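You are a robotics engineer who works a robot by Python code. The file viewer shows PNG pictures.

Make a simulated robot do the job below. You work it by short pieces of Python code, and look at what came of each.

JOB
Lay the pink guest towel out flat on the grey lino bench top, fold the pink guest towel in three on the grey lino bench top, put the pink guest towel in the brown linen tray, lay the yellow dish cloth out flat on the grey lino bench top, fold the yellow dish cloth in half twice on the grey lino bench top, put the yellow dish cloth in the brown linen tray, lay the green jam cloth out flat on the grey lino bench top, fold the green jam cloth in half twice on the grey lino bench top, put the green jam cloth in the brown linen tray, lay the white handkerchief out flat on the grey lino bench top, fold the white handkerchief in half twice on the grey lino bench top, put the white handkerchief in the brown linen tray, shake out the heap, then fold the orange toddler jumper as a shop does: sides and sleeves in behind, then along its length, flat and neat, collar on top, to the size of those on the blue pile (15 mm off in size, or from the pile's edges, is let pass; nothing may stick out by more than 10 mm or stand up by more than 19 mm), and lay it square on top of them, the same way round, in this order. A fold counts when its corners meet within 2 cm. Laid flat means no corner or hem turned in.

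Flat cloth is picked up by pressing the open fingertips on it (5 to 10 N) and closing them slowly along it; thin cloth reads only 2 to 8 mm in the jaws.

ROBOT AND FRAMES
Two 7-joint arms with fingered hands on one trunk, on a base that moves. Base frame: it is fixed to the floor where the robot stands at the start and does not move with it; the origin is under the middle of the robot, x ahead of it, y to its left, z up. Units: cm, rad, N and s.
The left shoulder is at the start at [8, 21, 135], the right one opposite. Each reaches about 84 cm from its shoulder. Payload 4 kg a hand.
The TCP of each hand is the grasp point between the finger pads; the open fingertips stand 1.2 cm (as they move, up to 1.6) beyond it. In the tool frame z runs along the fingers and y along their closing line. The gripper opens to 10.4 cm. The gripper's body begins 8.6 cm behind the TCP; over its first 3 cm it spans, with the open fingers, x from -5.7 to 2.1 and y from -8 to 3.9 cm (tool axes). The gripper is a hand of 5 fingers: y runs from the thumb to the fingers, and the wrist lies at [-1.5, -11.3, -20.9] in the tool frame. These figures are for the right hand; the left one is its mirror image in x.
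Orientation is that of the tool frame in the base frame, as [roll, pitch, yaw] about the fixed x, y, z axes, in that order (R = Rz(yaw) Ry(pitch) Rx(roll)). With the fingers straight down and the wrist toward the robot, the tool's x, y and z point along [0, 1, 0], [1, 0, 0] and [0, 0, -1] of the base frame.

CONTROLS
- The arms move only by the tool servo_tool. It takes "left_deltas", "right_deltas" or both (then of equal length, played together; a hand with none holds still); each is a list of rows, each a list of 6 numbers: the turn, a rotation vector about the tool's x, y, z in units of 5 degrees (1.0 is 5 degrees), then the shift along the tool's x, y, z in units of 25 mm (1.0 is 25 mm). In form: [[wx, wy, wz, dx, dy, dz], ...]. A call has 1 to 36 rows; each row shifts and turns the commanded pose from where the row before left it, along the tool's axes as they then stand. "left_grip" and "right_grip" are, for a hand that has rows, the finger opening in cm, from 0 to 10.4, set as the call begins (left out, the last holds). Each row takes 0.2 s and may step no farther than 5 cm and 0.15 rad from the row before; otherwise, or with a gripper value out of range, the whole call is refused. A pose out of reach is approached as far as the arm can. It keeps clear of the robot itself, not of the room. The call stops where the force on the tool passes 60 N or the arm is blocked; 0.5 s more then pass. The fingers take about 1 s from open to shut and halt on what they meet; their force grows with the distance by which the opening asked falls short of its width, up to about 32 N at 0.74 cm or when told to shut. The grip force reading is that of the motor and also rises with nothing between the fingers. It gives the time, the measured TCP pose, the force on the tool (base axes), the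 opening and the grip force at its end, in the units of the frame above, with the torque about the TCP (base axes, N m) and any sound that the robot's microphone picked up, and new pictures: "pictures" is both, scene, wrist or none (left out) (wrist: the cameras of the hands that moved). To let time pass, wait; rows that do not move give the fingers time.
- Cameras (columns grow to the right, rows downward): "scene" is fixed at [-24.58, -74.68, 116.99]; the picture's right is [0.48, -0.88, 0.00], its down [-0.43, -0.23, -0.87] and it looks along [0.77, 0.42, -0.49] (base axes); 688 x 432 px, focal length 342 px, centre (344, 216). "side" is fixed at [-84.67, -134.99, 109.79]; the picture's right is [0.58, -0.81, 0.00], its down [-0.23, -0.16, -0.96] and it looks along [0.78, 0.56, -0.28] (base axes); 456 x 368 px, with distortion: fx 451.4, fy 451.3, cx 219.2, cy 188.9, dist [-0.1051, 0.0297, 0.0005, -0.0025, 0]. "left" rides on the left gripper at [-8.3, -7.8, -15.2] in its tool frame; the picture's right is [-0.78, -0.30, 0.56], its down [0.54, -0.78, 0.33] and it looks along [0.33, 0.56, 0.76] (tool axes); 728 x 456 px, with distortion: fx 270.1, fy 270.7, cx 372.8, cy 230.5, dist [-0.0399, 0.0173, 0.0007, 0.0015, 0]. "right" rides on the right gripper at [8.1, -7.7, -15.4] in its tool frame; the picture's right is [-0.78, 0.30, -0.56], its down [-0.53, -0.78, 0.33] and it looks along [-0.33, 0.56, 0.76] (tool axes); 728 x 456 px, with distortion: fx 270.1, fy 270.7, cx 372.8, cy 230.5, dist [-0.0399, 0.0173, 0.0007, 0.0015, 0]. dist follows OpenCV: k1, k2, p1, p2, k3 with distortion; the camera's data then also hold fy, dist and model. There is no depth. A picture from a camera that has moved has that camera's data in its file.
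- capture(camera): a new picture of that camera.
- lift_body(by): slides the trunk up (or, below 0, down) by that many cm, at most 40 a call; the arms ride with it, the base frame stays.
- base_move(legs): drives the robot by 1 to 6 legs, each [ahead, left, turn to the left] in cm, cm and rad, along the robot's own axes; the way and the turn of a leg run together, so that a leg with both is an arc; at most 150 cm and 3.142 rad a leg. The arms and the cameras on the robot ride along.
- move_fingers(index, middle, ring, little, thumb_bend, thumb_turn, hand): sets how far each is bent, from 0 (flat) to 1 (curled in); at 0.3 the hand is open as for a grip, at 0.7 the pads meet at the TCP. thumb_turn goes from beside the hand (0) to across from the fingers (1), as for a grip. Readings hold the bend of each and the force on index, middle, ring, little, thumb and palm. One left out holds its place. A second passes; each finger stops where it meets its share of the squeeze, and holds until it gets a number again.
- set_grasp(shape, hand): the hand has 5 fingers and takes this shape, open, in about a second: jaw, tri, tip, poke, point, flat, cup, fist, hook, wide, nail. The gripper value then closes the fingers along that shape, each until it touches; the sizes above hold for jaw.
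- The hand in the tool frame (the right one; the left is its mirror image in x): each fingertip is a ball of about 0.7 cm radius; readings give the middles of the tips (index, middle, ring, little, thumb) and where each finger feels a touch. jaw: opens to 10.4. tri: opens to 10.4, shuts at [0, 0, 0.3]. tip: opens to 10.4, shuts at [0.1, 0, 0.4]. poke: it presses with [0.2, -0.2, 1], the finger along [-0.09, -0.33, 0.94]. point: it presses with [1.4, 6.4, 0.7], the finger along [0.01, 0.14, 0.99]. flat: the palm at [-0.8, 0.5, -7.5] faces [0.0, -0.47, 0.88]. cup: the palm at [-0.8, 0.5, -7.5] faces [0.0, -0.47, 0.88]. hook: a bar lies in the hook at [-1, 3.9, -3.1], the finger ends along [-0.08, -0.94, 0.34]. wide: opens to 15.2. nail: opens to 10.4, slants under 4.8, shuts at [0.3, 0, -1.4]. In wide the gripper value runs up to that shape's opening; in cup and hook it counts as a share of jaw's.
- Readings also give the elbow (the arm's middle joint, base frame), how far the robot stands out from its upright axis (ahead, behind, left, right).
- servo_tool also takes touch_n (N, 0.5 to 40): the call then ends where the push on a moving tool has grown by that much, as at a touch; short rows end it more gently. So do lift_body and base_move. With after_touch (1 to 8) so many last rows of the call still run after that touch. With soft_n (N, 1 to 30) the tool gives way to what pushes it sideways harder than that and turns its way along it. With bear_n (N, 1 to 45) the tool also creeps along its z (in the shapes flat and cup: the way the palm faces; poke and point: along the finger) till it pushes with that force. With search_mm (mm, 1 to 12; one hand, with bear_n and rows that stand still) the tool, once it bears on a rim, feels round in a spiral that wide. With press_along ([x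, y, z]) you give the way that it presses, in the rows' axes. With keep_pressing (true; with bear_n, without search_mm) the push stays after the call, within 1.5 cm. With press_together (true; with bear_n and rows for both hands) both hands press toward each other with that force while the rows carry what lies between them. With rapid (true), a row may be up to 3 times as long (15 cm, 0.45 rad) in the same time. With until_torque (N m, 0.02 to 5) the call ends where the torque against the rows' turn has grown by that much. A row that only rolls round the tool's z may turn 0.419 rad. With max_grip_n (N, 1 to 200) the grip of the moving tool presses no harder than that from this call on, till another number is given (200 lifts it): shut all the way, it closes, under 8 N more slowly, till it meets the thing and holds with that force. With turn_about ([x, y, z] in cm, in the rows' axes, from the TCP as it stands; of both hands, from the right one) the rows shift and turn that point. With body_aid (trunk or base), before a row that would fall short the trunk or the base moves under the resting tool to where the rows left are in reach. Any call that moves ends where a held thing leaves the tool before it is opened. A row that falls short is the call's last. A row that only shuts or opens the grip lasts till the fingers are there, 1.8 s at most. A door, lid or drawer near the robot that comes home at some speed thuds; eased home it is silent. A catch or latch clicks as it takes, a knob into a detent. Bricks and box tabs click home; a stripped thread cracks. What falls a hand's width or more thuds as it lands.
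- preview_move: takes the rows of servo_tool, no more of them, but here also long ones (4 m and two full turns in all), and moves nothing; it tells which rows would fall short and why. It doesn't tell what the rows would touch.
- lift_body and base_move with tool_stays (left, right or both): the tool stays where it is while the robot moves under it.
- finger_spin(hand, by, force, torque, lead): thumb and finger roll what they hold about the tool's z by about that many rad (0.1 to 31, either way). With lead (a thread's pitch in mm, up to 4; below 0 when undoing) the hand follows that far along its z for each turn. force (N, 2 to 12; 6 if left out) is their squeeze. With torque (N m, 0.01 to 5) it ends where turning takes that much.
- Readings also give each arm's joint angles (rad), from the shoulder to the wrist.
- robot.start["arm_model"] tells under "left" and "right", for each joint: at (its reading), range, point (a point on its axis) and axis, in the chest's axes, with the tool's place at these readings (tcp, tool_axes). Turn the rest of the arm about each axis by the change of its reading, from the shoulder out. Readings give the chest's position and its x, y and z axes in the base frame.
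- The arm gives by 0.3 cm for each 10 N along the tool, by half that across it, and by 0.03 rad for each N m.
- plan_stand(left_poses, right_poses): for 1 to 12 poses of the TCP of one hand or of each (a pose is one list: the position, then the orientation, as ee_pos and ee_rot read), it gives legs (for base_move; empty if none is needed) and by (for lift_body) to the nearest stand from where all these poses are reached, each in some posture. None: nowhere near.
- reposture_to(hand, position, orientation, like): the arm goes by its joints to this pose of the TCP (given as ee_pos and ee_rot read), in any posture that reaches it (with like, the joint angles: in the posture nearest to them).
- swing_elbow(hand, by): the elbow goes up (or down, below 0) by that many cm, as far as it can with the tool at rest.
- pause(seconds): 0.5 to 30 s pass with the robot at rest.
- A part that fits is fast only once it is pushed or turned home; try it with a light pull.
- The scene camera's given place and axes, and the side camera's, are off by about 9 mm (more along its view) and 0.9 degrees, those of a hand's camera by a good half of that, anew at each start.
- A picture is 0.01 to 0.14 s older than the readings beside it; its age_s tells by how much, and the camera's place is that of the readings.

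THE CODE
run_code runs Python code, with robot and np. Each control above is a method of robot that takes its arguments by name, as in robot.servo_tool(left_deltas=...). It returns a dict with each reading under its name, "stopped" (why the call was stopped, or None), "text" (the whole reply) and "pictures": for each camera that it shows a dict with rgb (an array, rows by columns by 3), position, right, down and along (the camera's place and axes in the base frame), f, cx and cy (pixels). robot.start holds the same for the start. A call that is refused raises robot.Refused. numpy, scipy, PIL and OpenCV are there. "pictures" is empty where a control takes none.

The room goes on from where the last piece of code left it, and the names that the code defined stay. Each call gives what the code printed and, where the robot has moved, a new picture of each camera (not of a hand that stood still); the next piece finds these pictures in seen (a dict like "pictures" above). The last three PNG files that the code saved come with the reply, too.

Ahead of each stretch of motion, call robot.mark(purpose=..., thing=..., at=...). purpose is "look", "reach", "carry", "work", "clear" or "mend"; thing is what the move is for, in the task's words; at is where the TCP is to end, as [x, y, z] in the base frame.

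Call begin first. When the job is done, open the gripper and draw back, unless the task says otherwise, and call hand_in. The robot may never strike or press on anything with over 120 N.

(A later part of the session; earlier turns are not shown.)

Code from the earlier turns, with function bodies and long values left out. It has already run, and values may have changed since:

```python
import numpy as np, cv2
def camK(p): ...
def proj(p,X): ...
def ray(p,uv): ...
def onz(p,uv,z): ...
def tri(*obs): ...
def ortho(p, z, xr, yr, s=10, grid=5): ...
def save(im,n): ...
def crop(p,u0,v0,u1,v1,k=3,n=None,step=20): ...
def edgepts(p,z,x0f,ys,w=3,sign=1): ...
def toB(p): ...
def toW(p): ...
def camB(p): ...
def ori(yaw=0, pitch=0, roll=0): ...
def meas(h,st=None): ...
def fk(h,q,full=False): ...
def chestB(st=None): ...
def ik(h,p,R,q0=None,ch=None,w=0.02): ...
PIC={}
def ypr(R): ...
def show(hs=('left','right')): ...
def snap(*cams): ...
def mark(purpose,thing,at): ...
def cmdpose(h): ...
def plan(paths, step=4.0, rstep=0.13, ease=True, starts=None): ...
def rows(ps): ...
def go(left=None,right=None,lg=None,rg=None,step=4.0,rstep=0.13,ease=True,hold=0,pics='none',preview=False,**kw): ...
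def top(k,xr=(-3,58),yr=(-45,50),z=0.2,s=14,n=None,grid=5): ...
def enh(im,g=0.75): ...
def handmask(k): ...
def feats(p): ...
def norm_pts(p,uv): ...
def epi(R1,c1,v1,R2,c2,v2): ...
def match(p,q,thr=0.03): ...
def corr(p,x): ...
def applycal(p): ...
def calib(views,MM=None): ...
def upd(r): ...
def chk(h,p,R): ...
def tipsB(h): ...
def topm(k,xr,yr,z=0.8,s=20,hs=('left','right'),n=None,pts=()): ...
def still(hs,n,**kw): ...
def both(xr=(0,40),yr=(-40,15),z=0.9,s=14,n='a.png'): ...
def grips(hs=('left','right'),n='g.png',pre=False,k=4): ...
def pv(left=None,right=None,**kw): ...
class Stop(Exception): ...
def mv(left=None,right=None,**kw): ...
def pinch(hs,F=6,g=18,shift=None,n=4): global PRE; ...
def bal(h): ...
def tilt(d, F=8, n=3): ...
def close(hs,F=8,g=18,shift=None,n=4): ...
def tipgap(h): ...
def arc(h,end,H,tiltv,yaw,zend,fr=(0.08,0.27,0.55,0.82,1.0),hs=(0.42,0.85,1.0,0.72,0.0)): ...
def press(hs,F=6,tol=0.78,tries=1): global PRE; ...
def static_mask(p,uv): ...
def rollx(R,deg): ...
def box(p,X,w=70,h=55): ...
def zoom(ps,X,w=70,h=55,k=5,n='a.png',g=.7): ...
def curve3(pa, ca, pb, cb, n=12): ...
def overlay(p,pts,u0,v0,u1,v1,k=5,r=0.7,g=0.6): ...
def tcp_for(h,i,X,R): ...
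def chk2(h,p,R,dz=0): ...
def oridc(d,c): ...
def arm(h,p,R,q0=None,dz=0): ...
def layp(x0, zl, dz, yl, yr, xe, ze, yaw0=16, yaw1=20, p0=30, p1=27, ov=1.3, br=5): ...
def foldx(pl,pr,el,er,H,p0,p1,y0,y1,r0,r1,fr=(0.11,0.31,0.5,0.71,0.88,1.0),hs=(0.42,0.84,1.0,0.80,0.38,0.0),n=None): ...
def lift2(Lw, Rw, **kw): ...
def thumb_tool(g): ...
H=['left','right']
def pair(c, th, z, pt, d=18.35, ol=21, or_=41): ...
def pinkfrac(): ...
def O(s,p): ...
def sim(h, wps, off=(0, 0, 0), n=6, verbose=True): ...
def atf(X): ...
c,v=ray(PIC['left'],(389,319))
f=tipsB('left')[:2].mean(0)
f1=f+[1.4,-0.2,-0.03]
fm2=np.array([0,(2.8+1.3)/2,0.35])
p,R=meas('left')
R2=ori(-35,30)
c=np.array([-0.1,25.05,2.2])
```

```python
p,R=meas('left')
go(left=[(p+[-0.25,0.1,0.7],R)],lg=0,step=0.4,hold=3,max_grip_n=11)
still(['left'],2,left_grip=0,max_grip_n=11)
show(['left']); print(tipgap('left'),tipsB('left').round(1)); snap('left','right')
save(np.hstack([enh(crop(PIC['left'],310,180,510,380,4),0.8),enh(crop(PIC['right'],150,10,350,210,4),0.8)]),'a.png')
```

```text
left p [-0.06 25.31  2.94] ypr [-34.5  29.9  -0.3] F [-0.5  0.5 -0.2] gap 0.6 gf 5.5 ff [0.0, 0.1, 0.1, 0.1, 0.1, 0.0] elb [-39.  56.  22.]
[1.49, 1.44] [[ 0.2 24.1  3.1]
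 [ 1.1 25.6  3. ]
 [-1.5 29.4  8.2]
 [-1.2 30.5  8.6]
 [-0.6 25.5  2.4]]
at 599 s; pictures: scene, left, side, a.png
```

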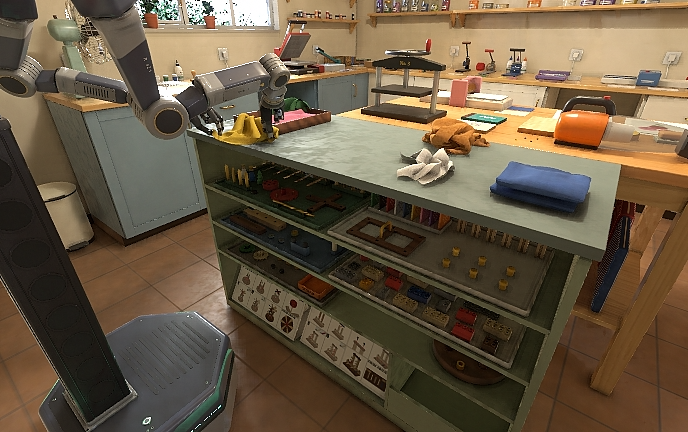

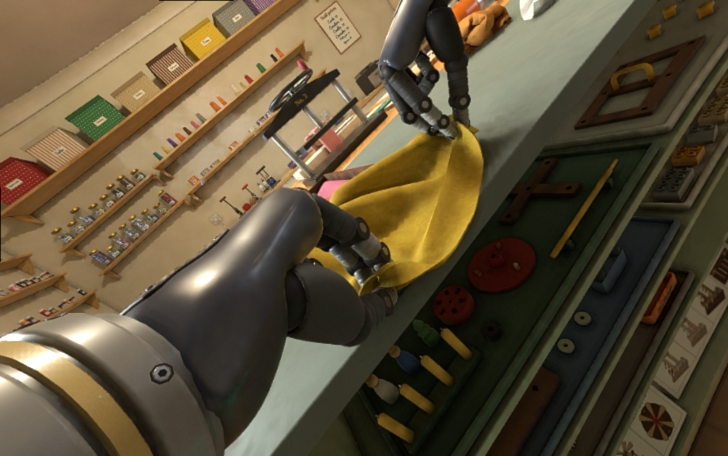

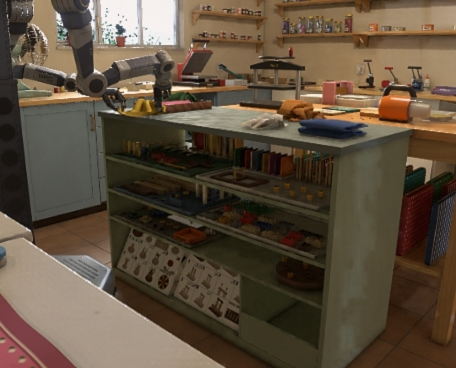

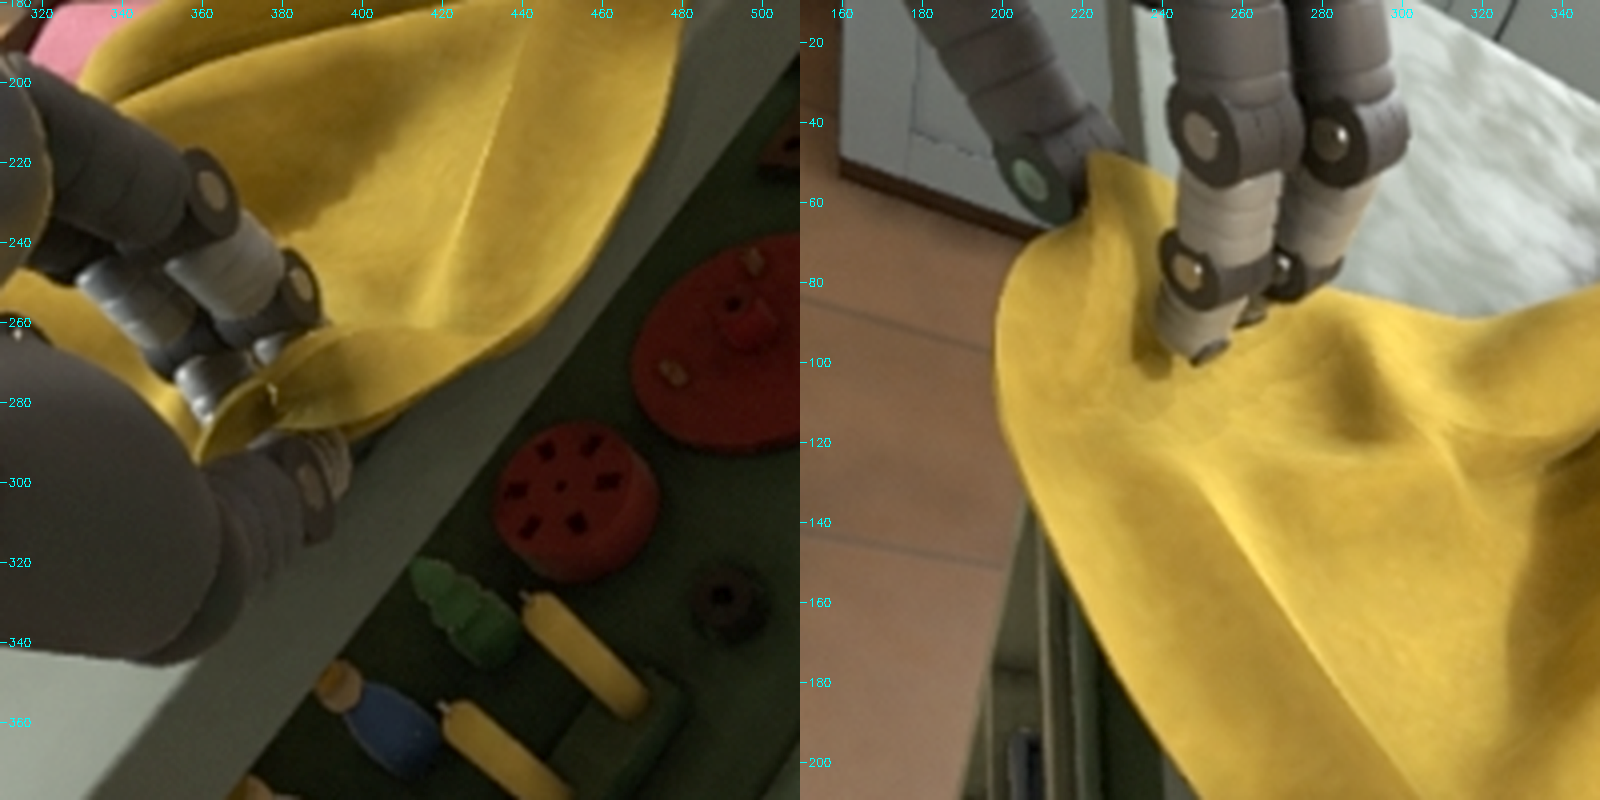

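```python
still(['left'],3,left_grip=0,max_grip_n=14)
show(['left']); print(tipgap('left'))
mark('work','yellow dish cloth',[6,15,12])
Lw=[([1.5,25,7],ori(-33,29)),([5,24.5,13],ori(-30,28))]; Rw=[([6.5,6.3,7.5],ori(50,12)),([6.5,5.2,13],ori(40,22))]
r=lift2(Lw,Rw,step=2.0)
show(H); print([tipgap(h) for h in H]); grips(); snap('scene','side')
```

```text
left p [-0.07 25.31  2.94] ypr [-34.5  29.9  -0.3] F [ 0.4 -0.1 -0.2] gap 0.5 gf 6.3 ff [0.0, 0.1, 0.0, 0.0, 0.0, 0.1] elb [-39.  56.  22.]
[1.38, 1.3]
left p [ 4.98 24.43 12.76] ypr [-29.9  27.8   0. ] F [ 0.1  0.  -0.2] gap 0.51 gf 6.7 ff [0.0, 0.0, 0.0, 0.1, 0.0, 0.1] elb [-33.  56.  22.]
right p [ 6.38  5.3  12.93] ypr [40.  22.3 -0.1] F [0.8 0.3 0.6] gap 0.0 gf 11.1 ff [0.1, 0.0, 0.0, 0.0, 0.1, 0.0] elb [-33.  -1.  15.]
[[1.38, 1.37], [1.37, 1.57]]
at 602 s; pictures: scene, right, left, side, g.png
```

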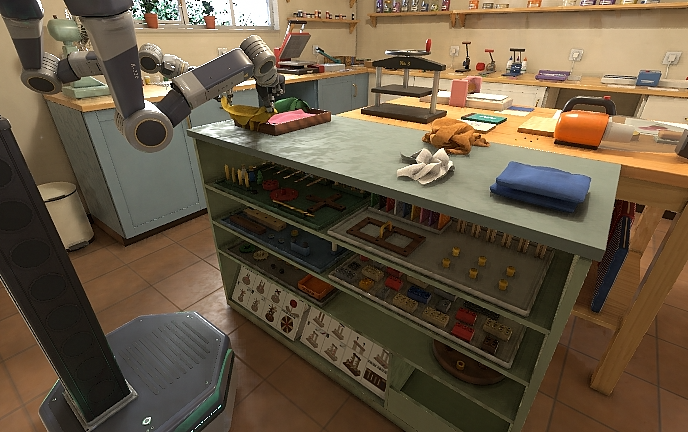

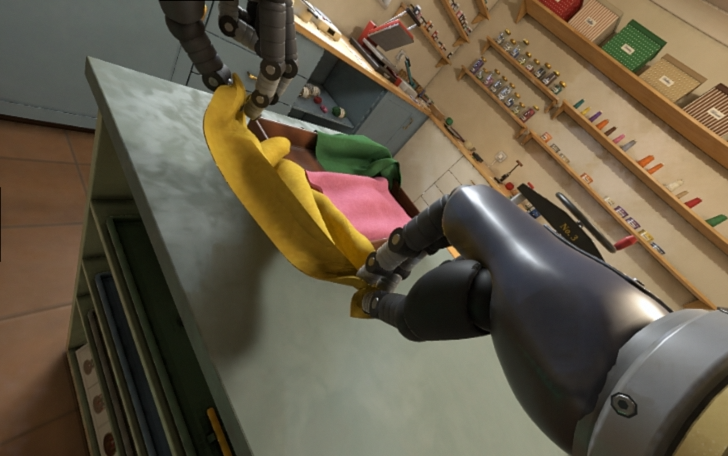

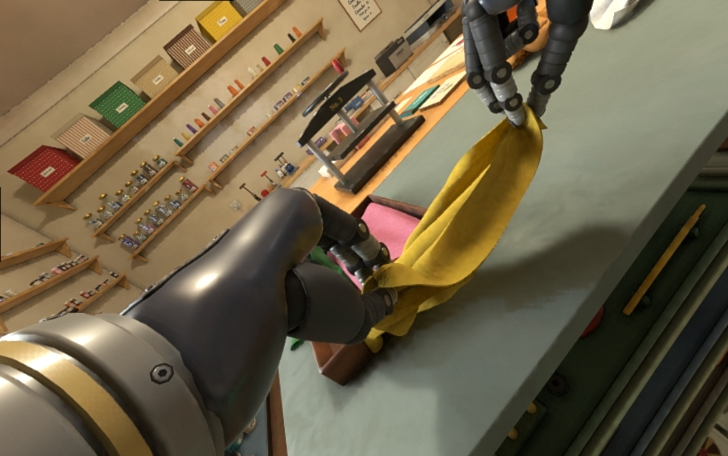

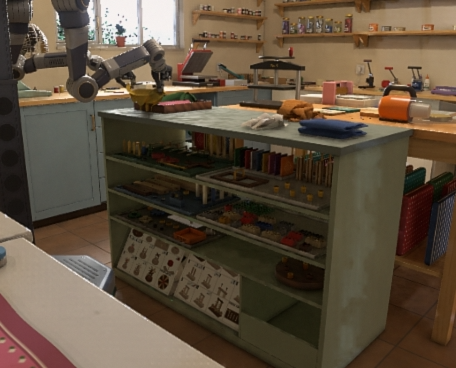

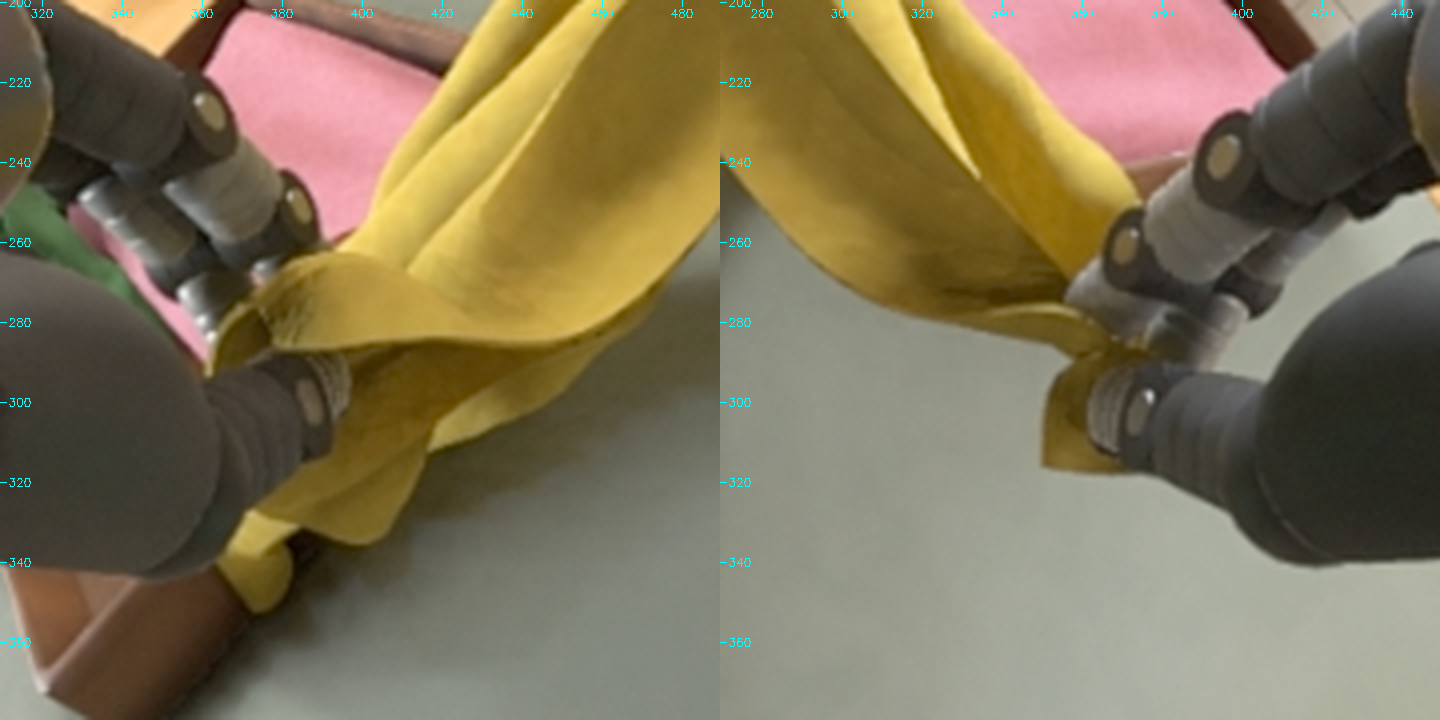

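```python
mark('carry','yellow dish cloth',[9,10,32])
Lw=[([8,24,22],ori(-28,29)),([9,19.5,32],ori(-26,30))]; Rw=[([8.5,4.2,22],ori(35,27)),([9,-0.5,32],ori(30,30))]
r=lift2(Lw,Rw,step=3.0)
show(H); print([tipgap(h) for h in H]); snap('left','right','scene','side')
save(np.hstack([enh(crop(PIC['scene'],200,10,340,150,6),0.8),enh(crop(PIC['side'],90,0,230,140,6),0.8)]),'b.png')
import linecache
ks=[k for k in linecache.cache if k.startswith('code')]; print(len(ks))
```

```text
left p [ 9.15 19.3  31.95] ypr [-26.5  30.1   0.2] F [-0.3 -0.7 -0.3] gap 0.51 gf 6.3 ff [0.0, 0.0, 0.0, 0.0, 0.0, 0.0] elb [-19.  54.  30.]
right p [ 9.22 -0.33 32.04] ypr [29.9 29.8  0.3] F [ 0.9  0.1 -2.4] gap 0.0 gf 11.3 ff [0.0, 0.0, 0.1, 0.0, 0.1, 0.0] elb [-21.   2.  21.]
[[1.32, 1.27], [1.37, 1.65]]
203
at 605 s; pictures: scene, right, left, side, b.png
```

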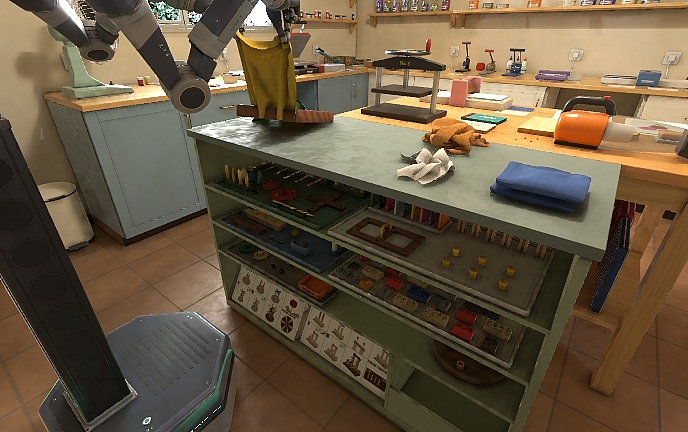

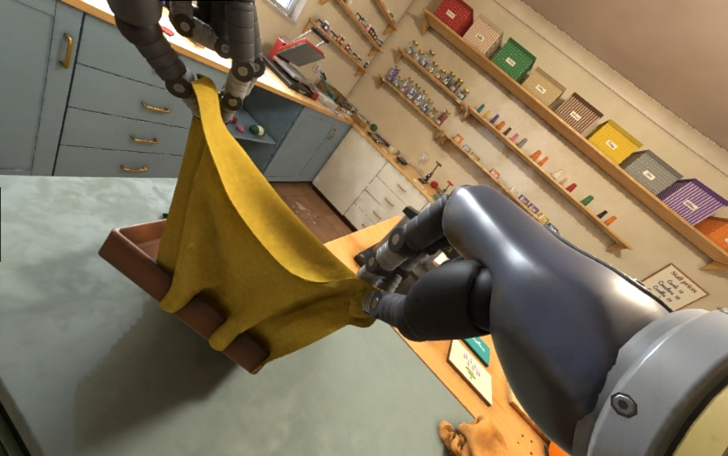

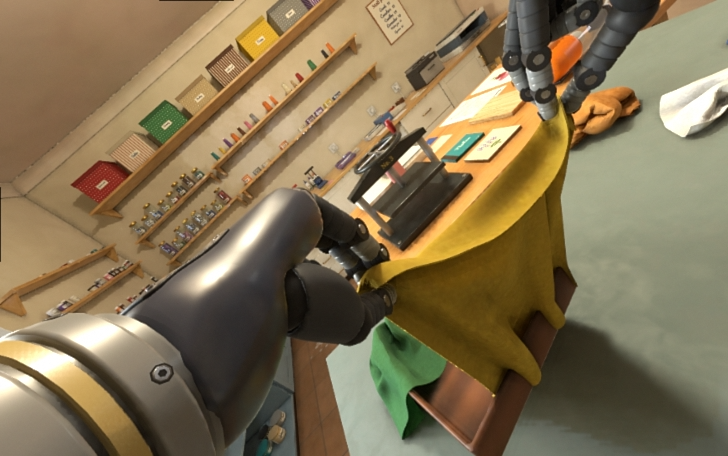

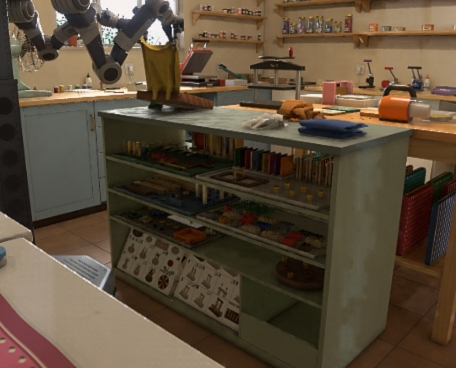

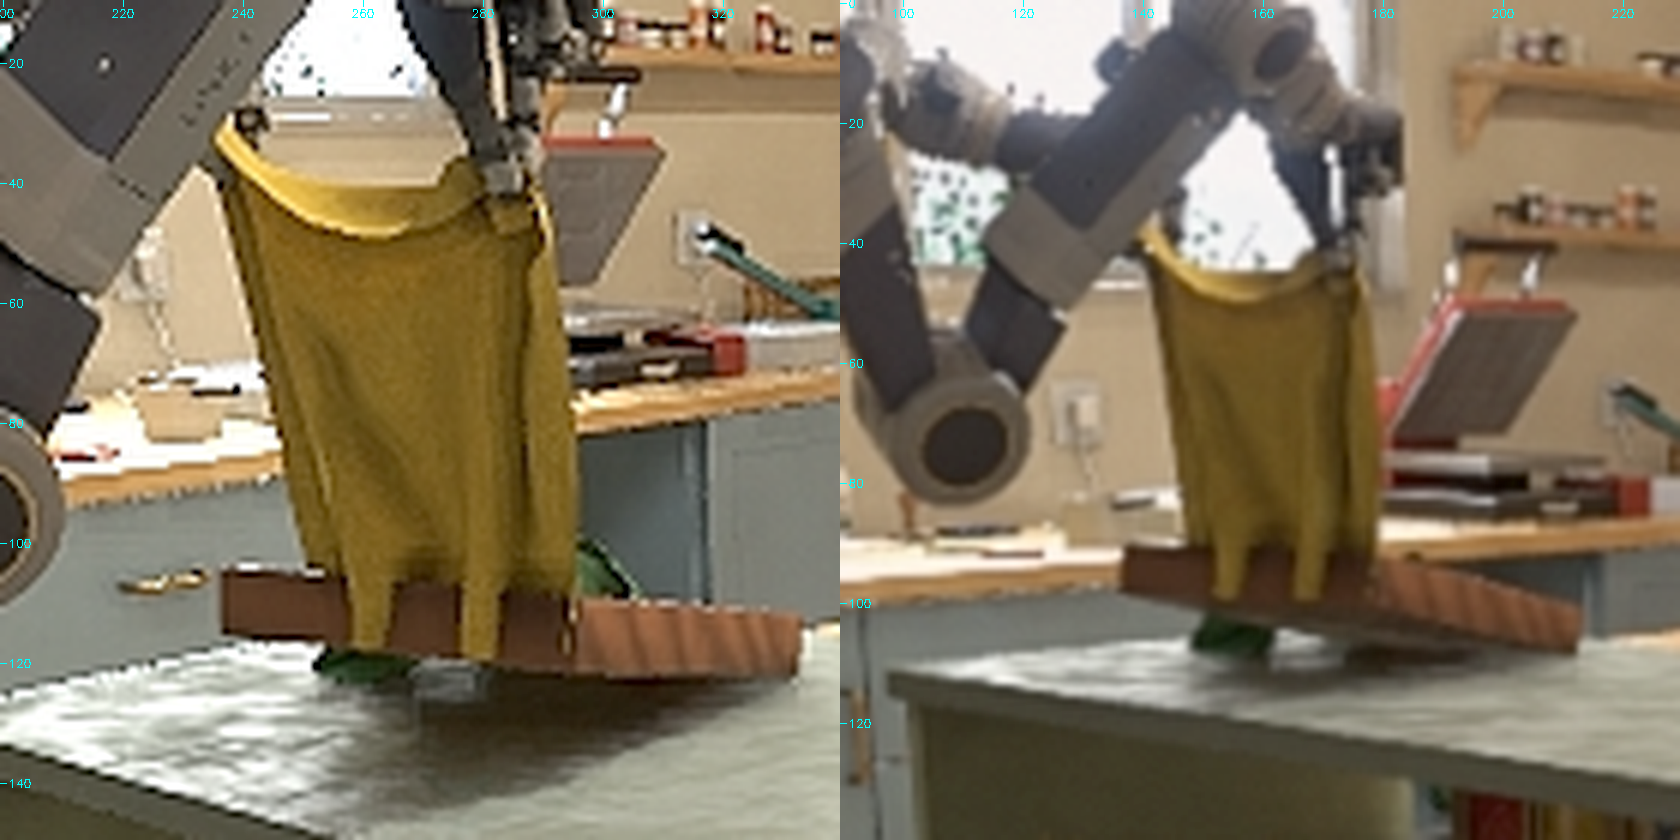

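```python
SN=dict(PIC)
save(enh(crop(PIC['right'],90,200,330,390,6),0.6),'a.png')
save(enh(crop(PIC['left'],360,250,600,456,6),0.6),'b.png')
```

```text
at 605 s; pictures: a.png, b.png
```

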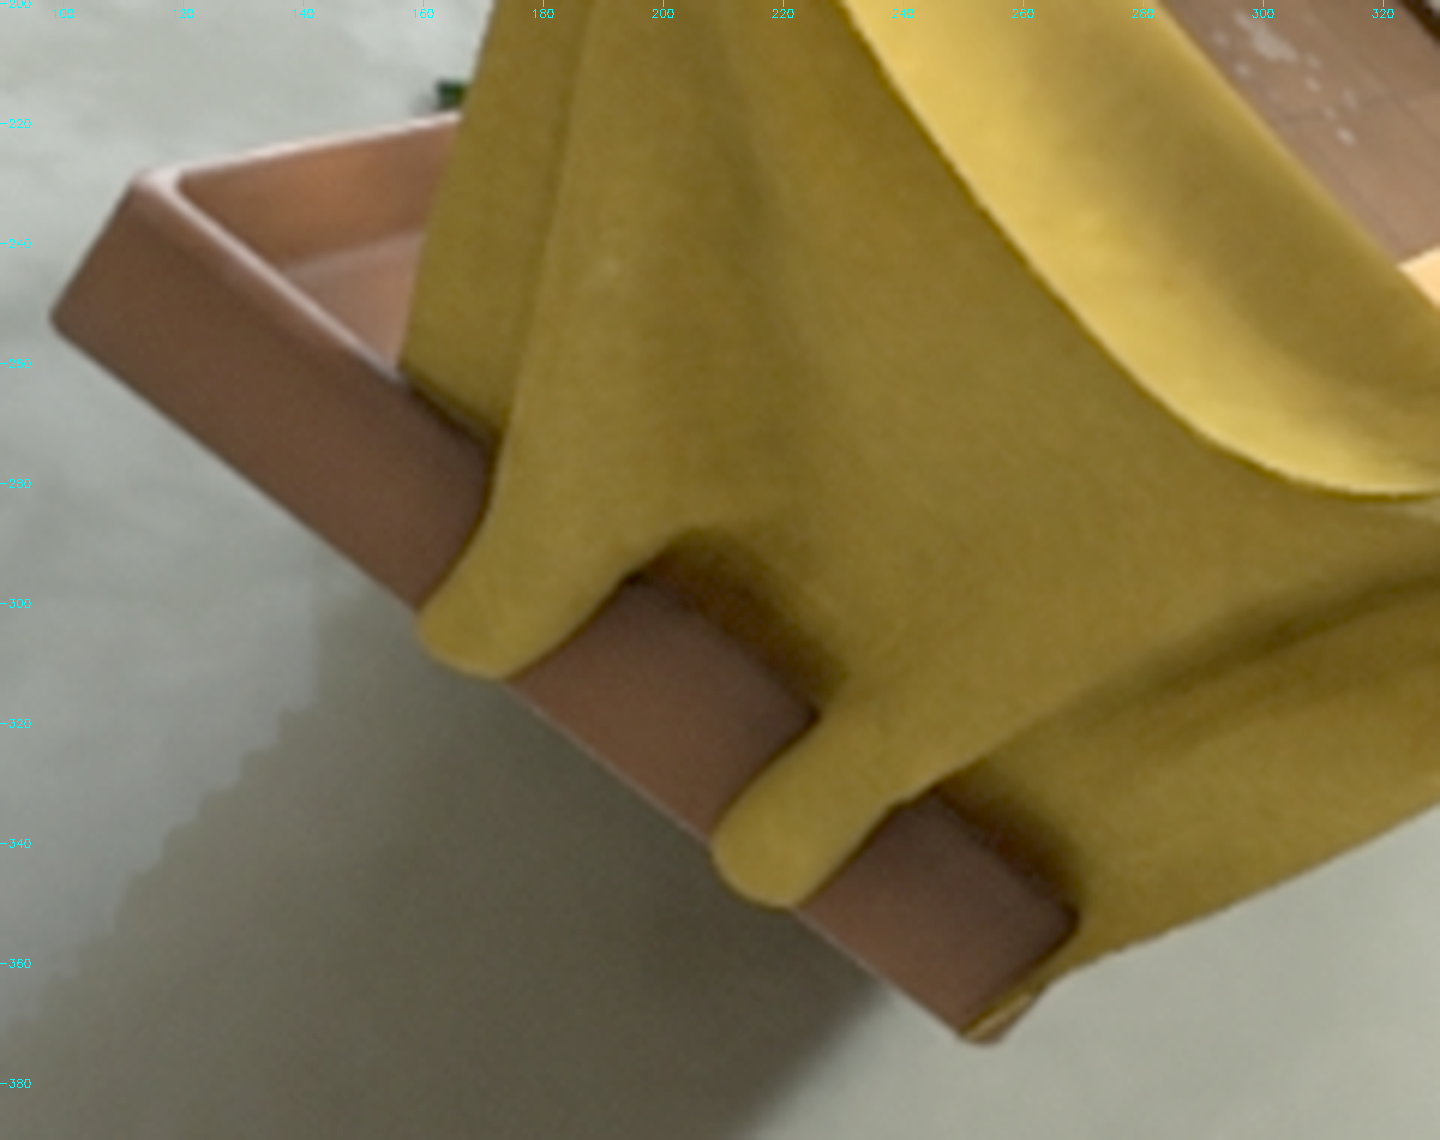

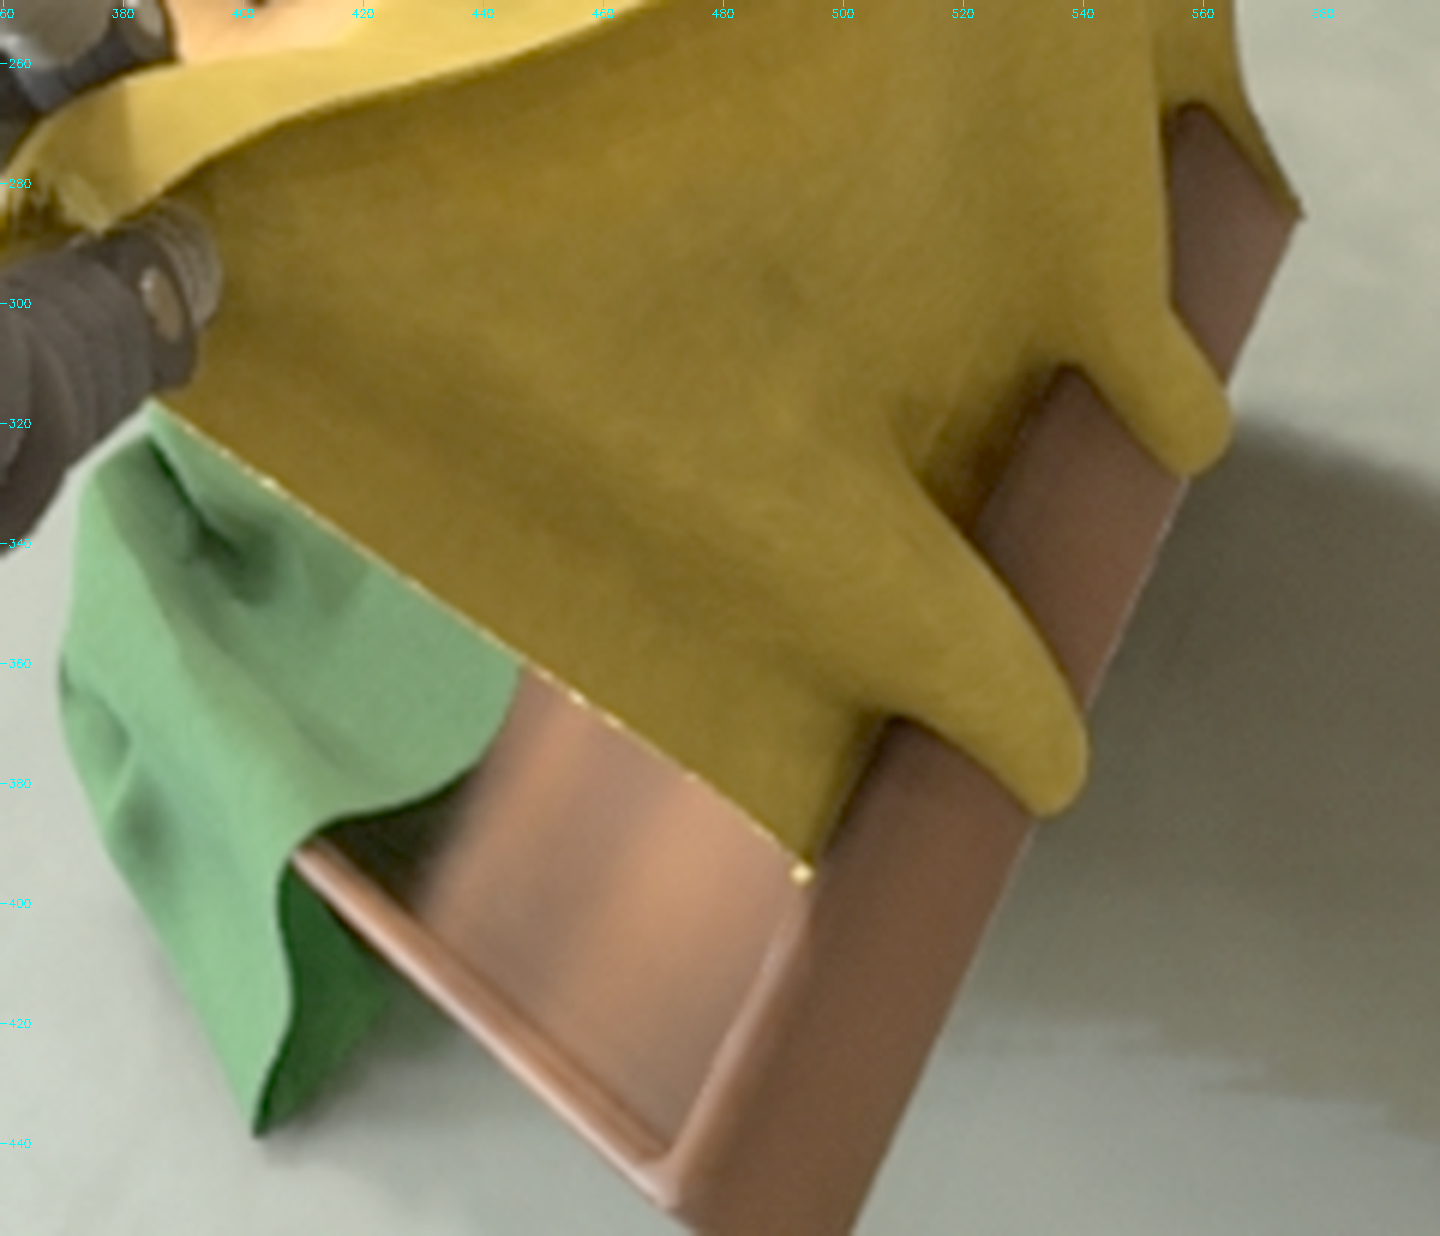

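```python
Pl,Pr,Ps,Pd=PIC['left'],PIC['right'],PIC['scene'],PIC['side']
print('NL top',tri((Pr,(113.5,229)),(Pl,(472,451))))
print('NR bottom',tri((Pr,(253,373)),(Pl,(577,285))))
print('tongue1',tri((Pr,(166,310)),(Pl,(537,383))))
print('tongue2',tri((Pr,(214,348)),(Pl,(561,326))))
print('hem at rim',tri((Pr,(156,261)),(Pl,(493,395))))
print('NL bottom',tri((Pr,(98,253)),(Ps,(236.5,114.7))))
print('FR bottom scene',onz(Ps,(332,122.3),0.5), 'orig', onz(Ps,(330.5,122),0.5))
print('FR bottom side',onz(Pd,(213,108.3),0.5), 'orig', onz(Pd,(211,108),0.5))
print('orig NR bottom',onz(Ps,(275,135.5),0.5))
show(H)
```

```text
NL top (array([ 9.49330582, 25.35641139, 10.59120544]), [0.06, 0.06])
NR bottom (array([14.48966977,  2.34479497,  6.85924438]), [0.05, 0.05])
tongue1 (array([11.54610856, 15.44298069,  5.54394232]), [0.05, 0.05])
tongue2 (array([13.30029957,  7.97588638,  5.82396521]), [0.03, 0.03])
hem at rim (array([11.58180422, 19.95434712, 10.10842925]), [0.08, 0.08])
NL bottom (array([ 9.33973235, 25.97870558,  5.63446469]), [0.11, 0.11])
FR bottom scene [37.69782138  6.06242799  0.5       ] orig [37.71910647  6.81984447  0.5       ]
FR bottom side [34.10563555  0.87911559  0.5       ] orig [34.33267183  2.39861442  0.5       ]
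orig NR bottom [11.81118273  9.75077261  0.5       ]
left p [ 9.15 19.3  31.95] ypr [-26.5  30.1   0.2] F [-0.3 -0.7 -0.3] gap 0.51 gf 6.3 ff [0.0, 0.0, 0.0, 0.0, 0.0, 0.0] elb [-19.  54.  30.]
right p [ 9.22 -0.33 32.04] ypr [29.9 29.8  0.3] F [ 0.9  0.1 -2.4] gap 0.0 gf 11.3 ff [0.0, 0.0, 0.1, 0.0, 0.1, 0.0] elb [-21.   2.  21.]
at 605 s; pictures: none, as the robot has not moved
```

```python
mark('mend','brown linen tray',[13.5,19.5,29])
Lw=[([11,24,30.5],ori(-28,30)),([14.2,29.5,29.2],ori(-30,30))]; Rw=[([10.5,4.4,30.3],ori(28,30)),([13.2,9.9,28.6],ori(26,30))]
r=mv(left=Lw,right=Rw,step=1.0)
show(H); print([tipgap(h) for h in H]); snap('left','right','scene','side')
save(np.hstack([enh(crop(PIC['scene'],200,10,340,150,6),0.8),enh(crop(PIC['side'],90,0,230,140,6),0.8)]),'b.png')
```

```text
left p [14.01 29.69 29.2 ] ypr [-29.3  30.1  -0.2] F [-0.4 -0.2 -2.2] gap 0.24 gf 13.7 ff [0.0, 0.1, 0.0, 0.0, 0.0, 0.0] elb [-24.  59.  31.]
right p [13.12  9.73 28.65] ypr [26.1 30.2 -0.4] F [-0.8  0.7  0.6] gap 0.0 gf 11.0 ff [0.1, 0.1, 0.1, 0.0, 0.0, 0.0] elb [-25.   5.  20.]
[[1.29, 1.08], [1.37, 1.65]]
at 609 s; pictures: scene, right, left, side, b.png
```

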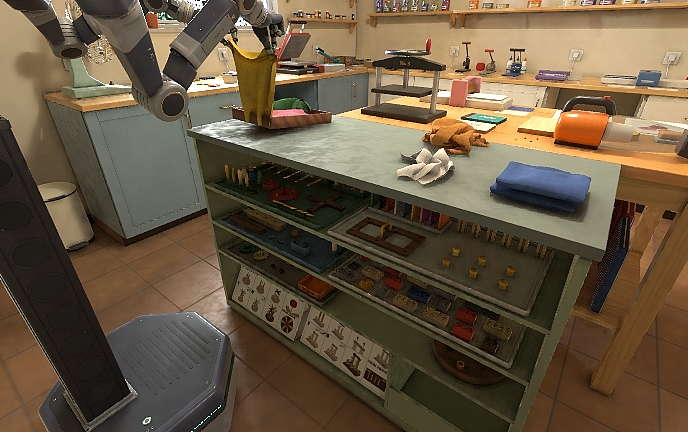

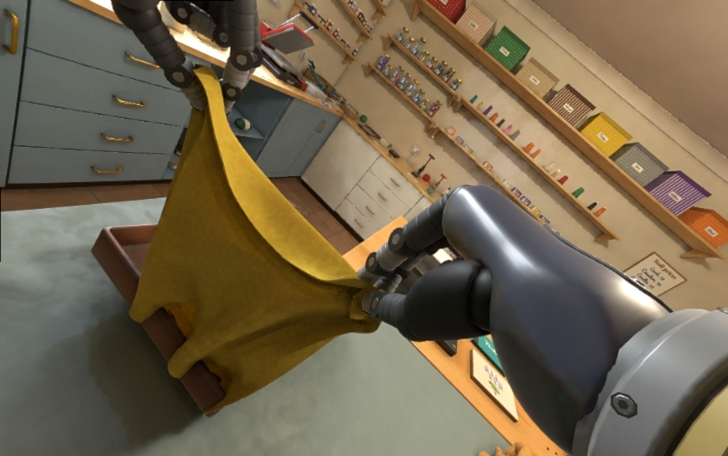

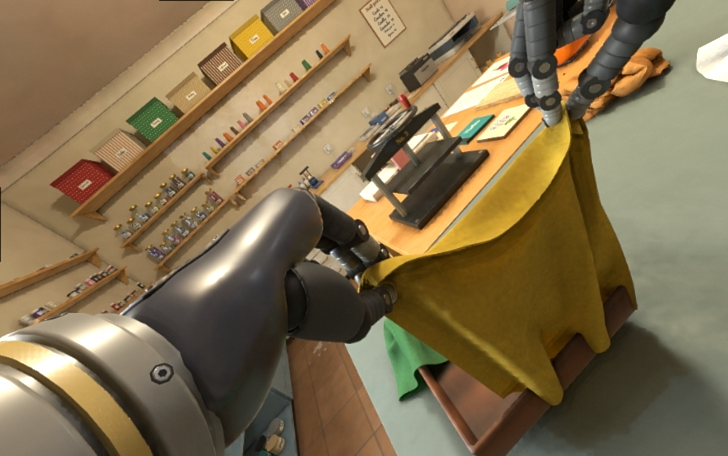

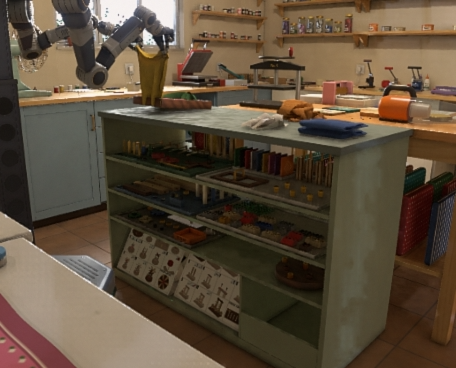

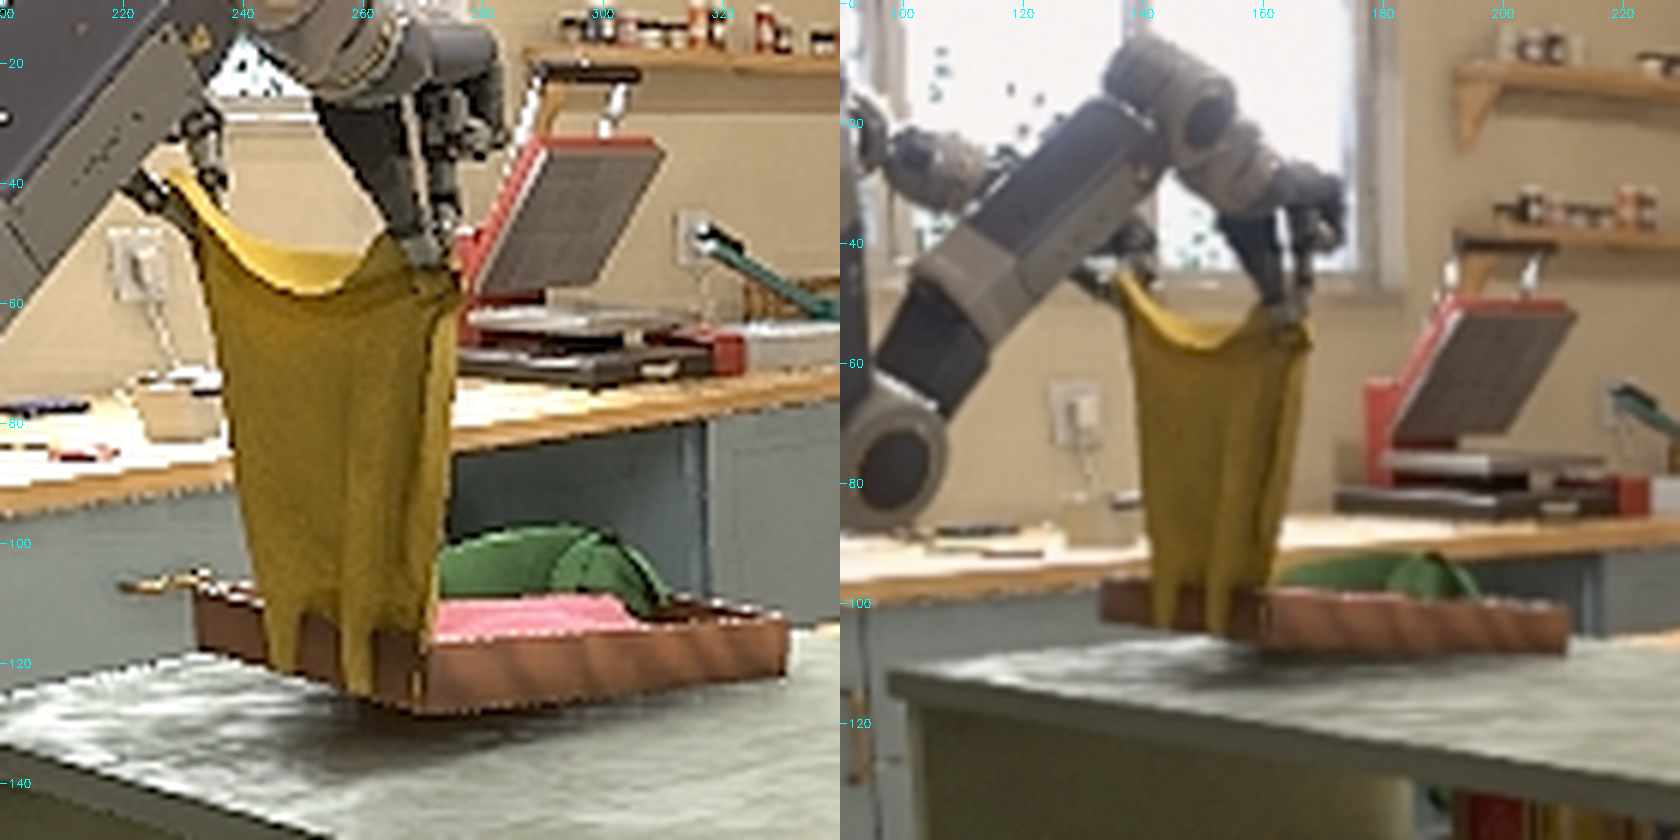

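```python
Pl,Pr,Ps,Pd=PIC['left'],PIC['right'],PIC['scene'],PIC['side']
save(enh(crop(PIC['right'],80,210,300,425,6),0.6),'a.png')
save(enh(crop(PIC['left'],400,250,660,456,6),0.6),'b.png')
print('NL top',tri((Pr,(104,228)),(Pl,(474,455))))
print('NR bottom',tri((Pr,(209,417)),(Pl,(637,307))))
```

```text
NL top (array([14.38751412, 35.5847499 ,  7.55098709]), [0.1, 0.1])
NR bottom (array([12.33250071, 12.06470124,  3.41770348]), [0.05, 0.05])
at 609 s; pictures: a.png, b.png
```

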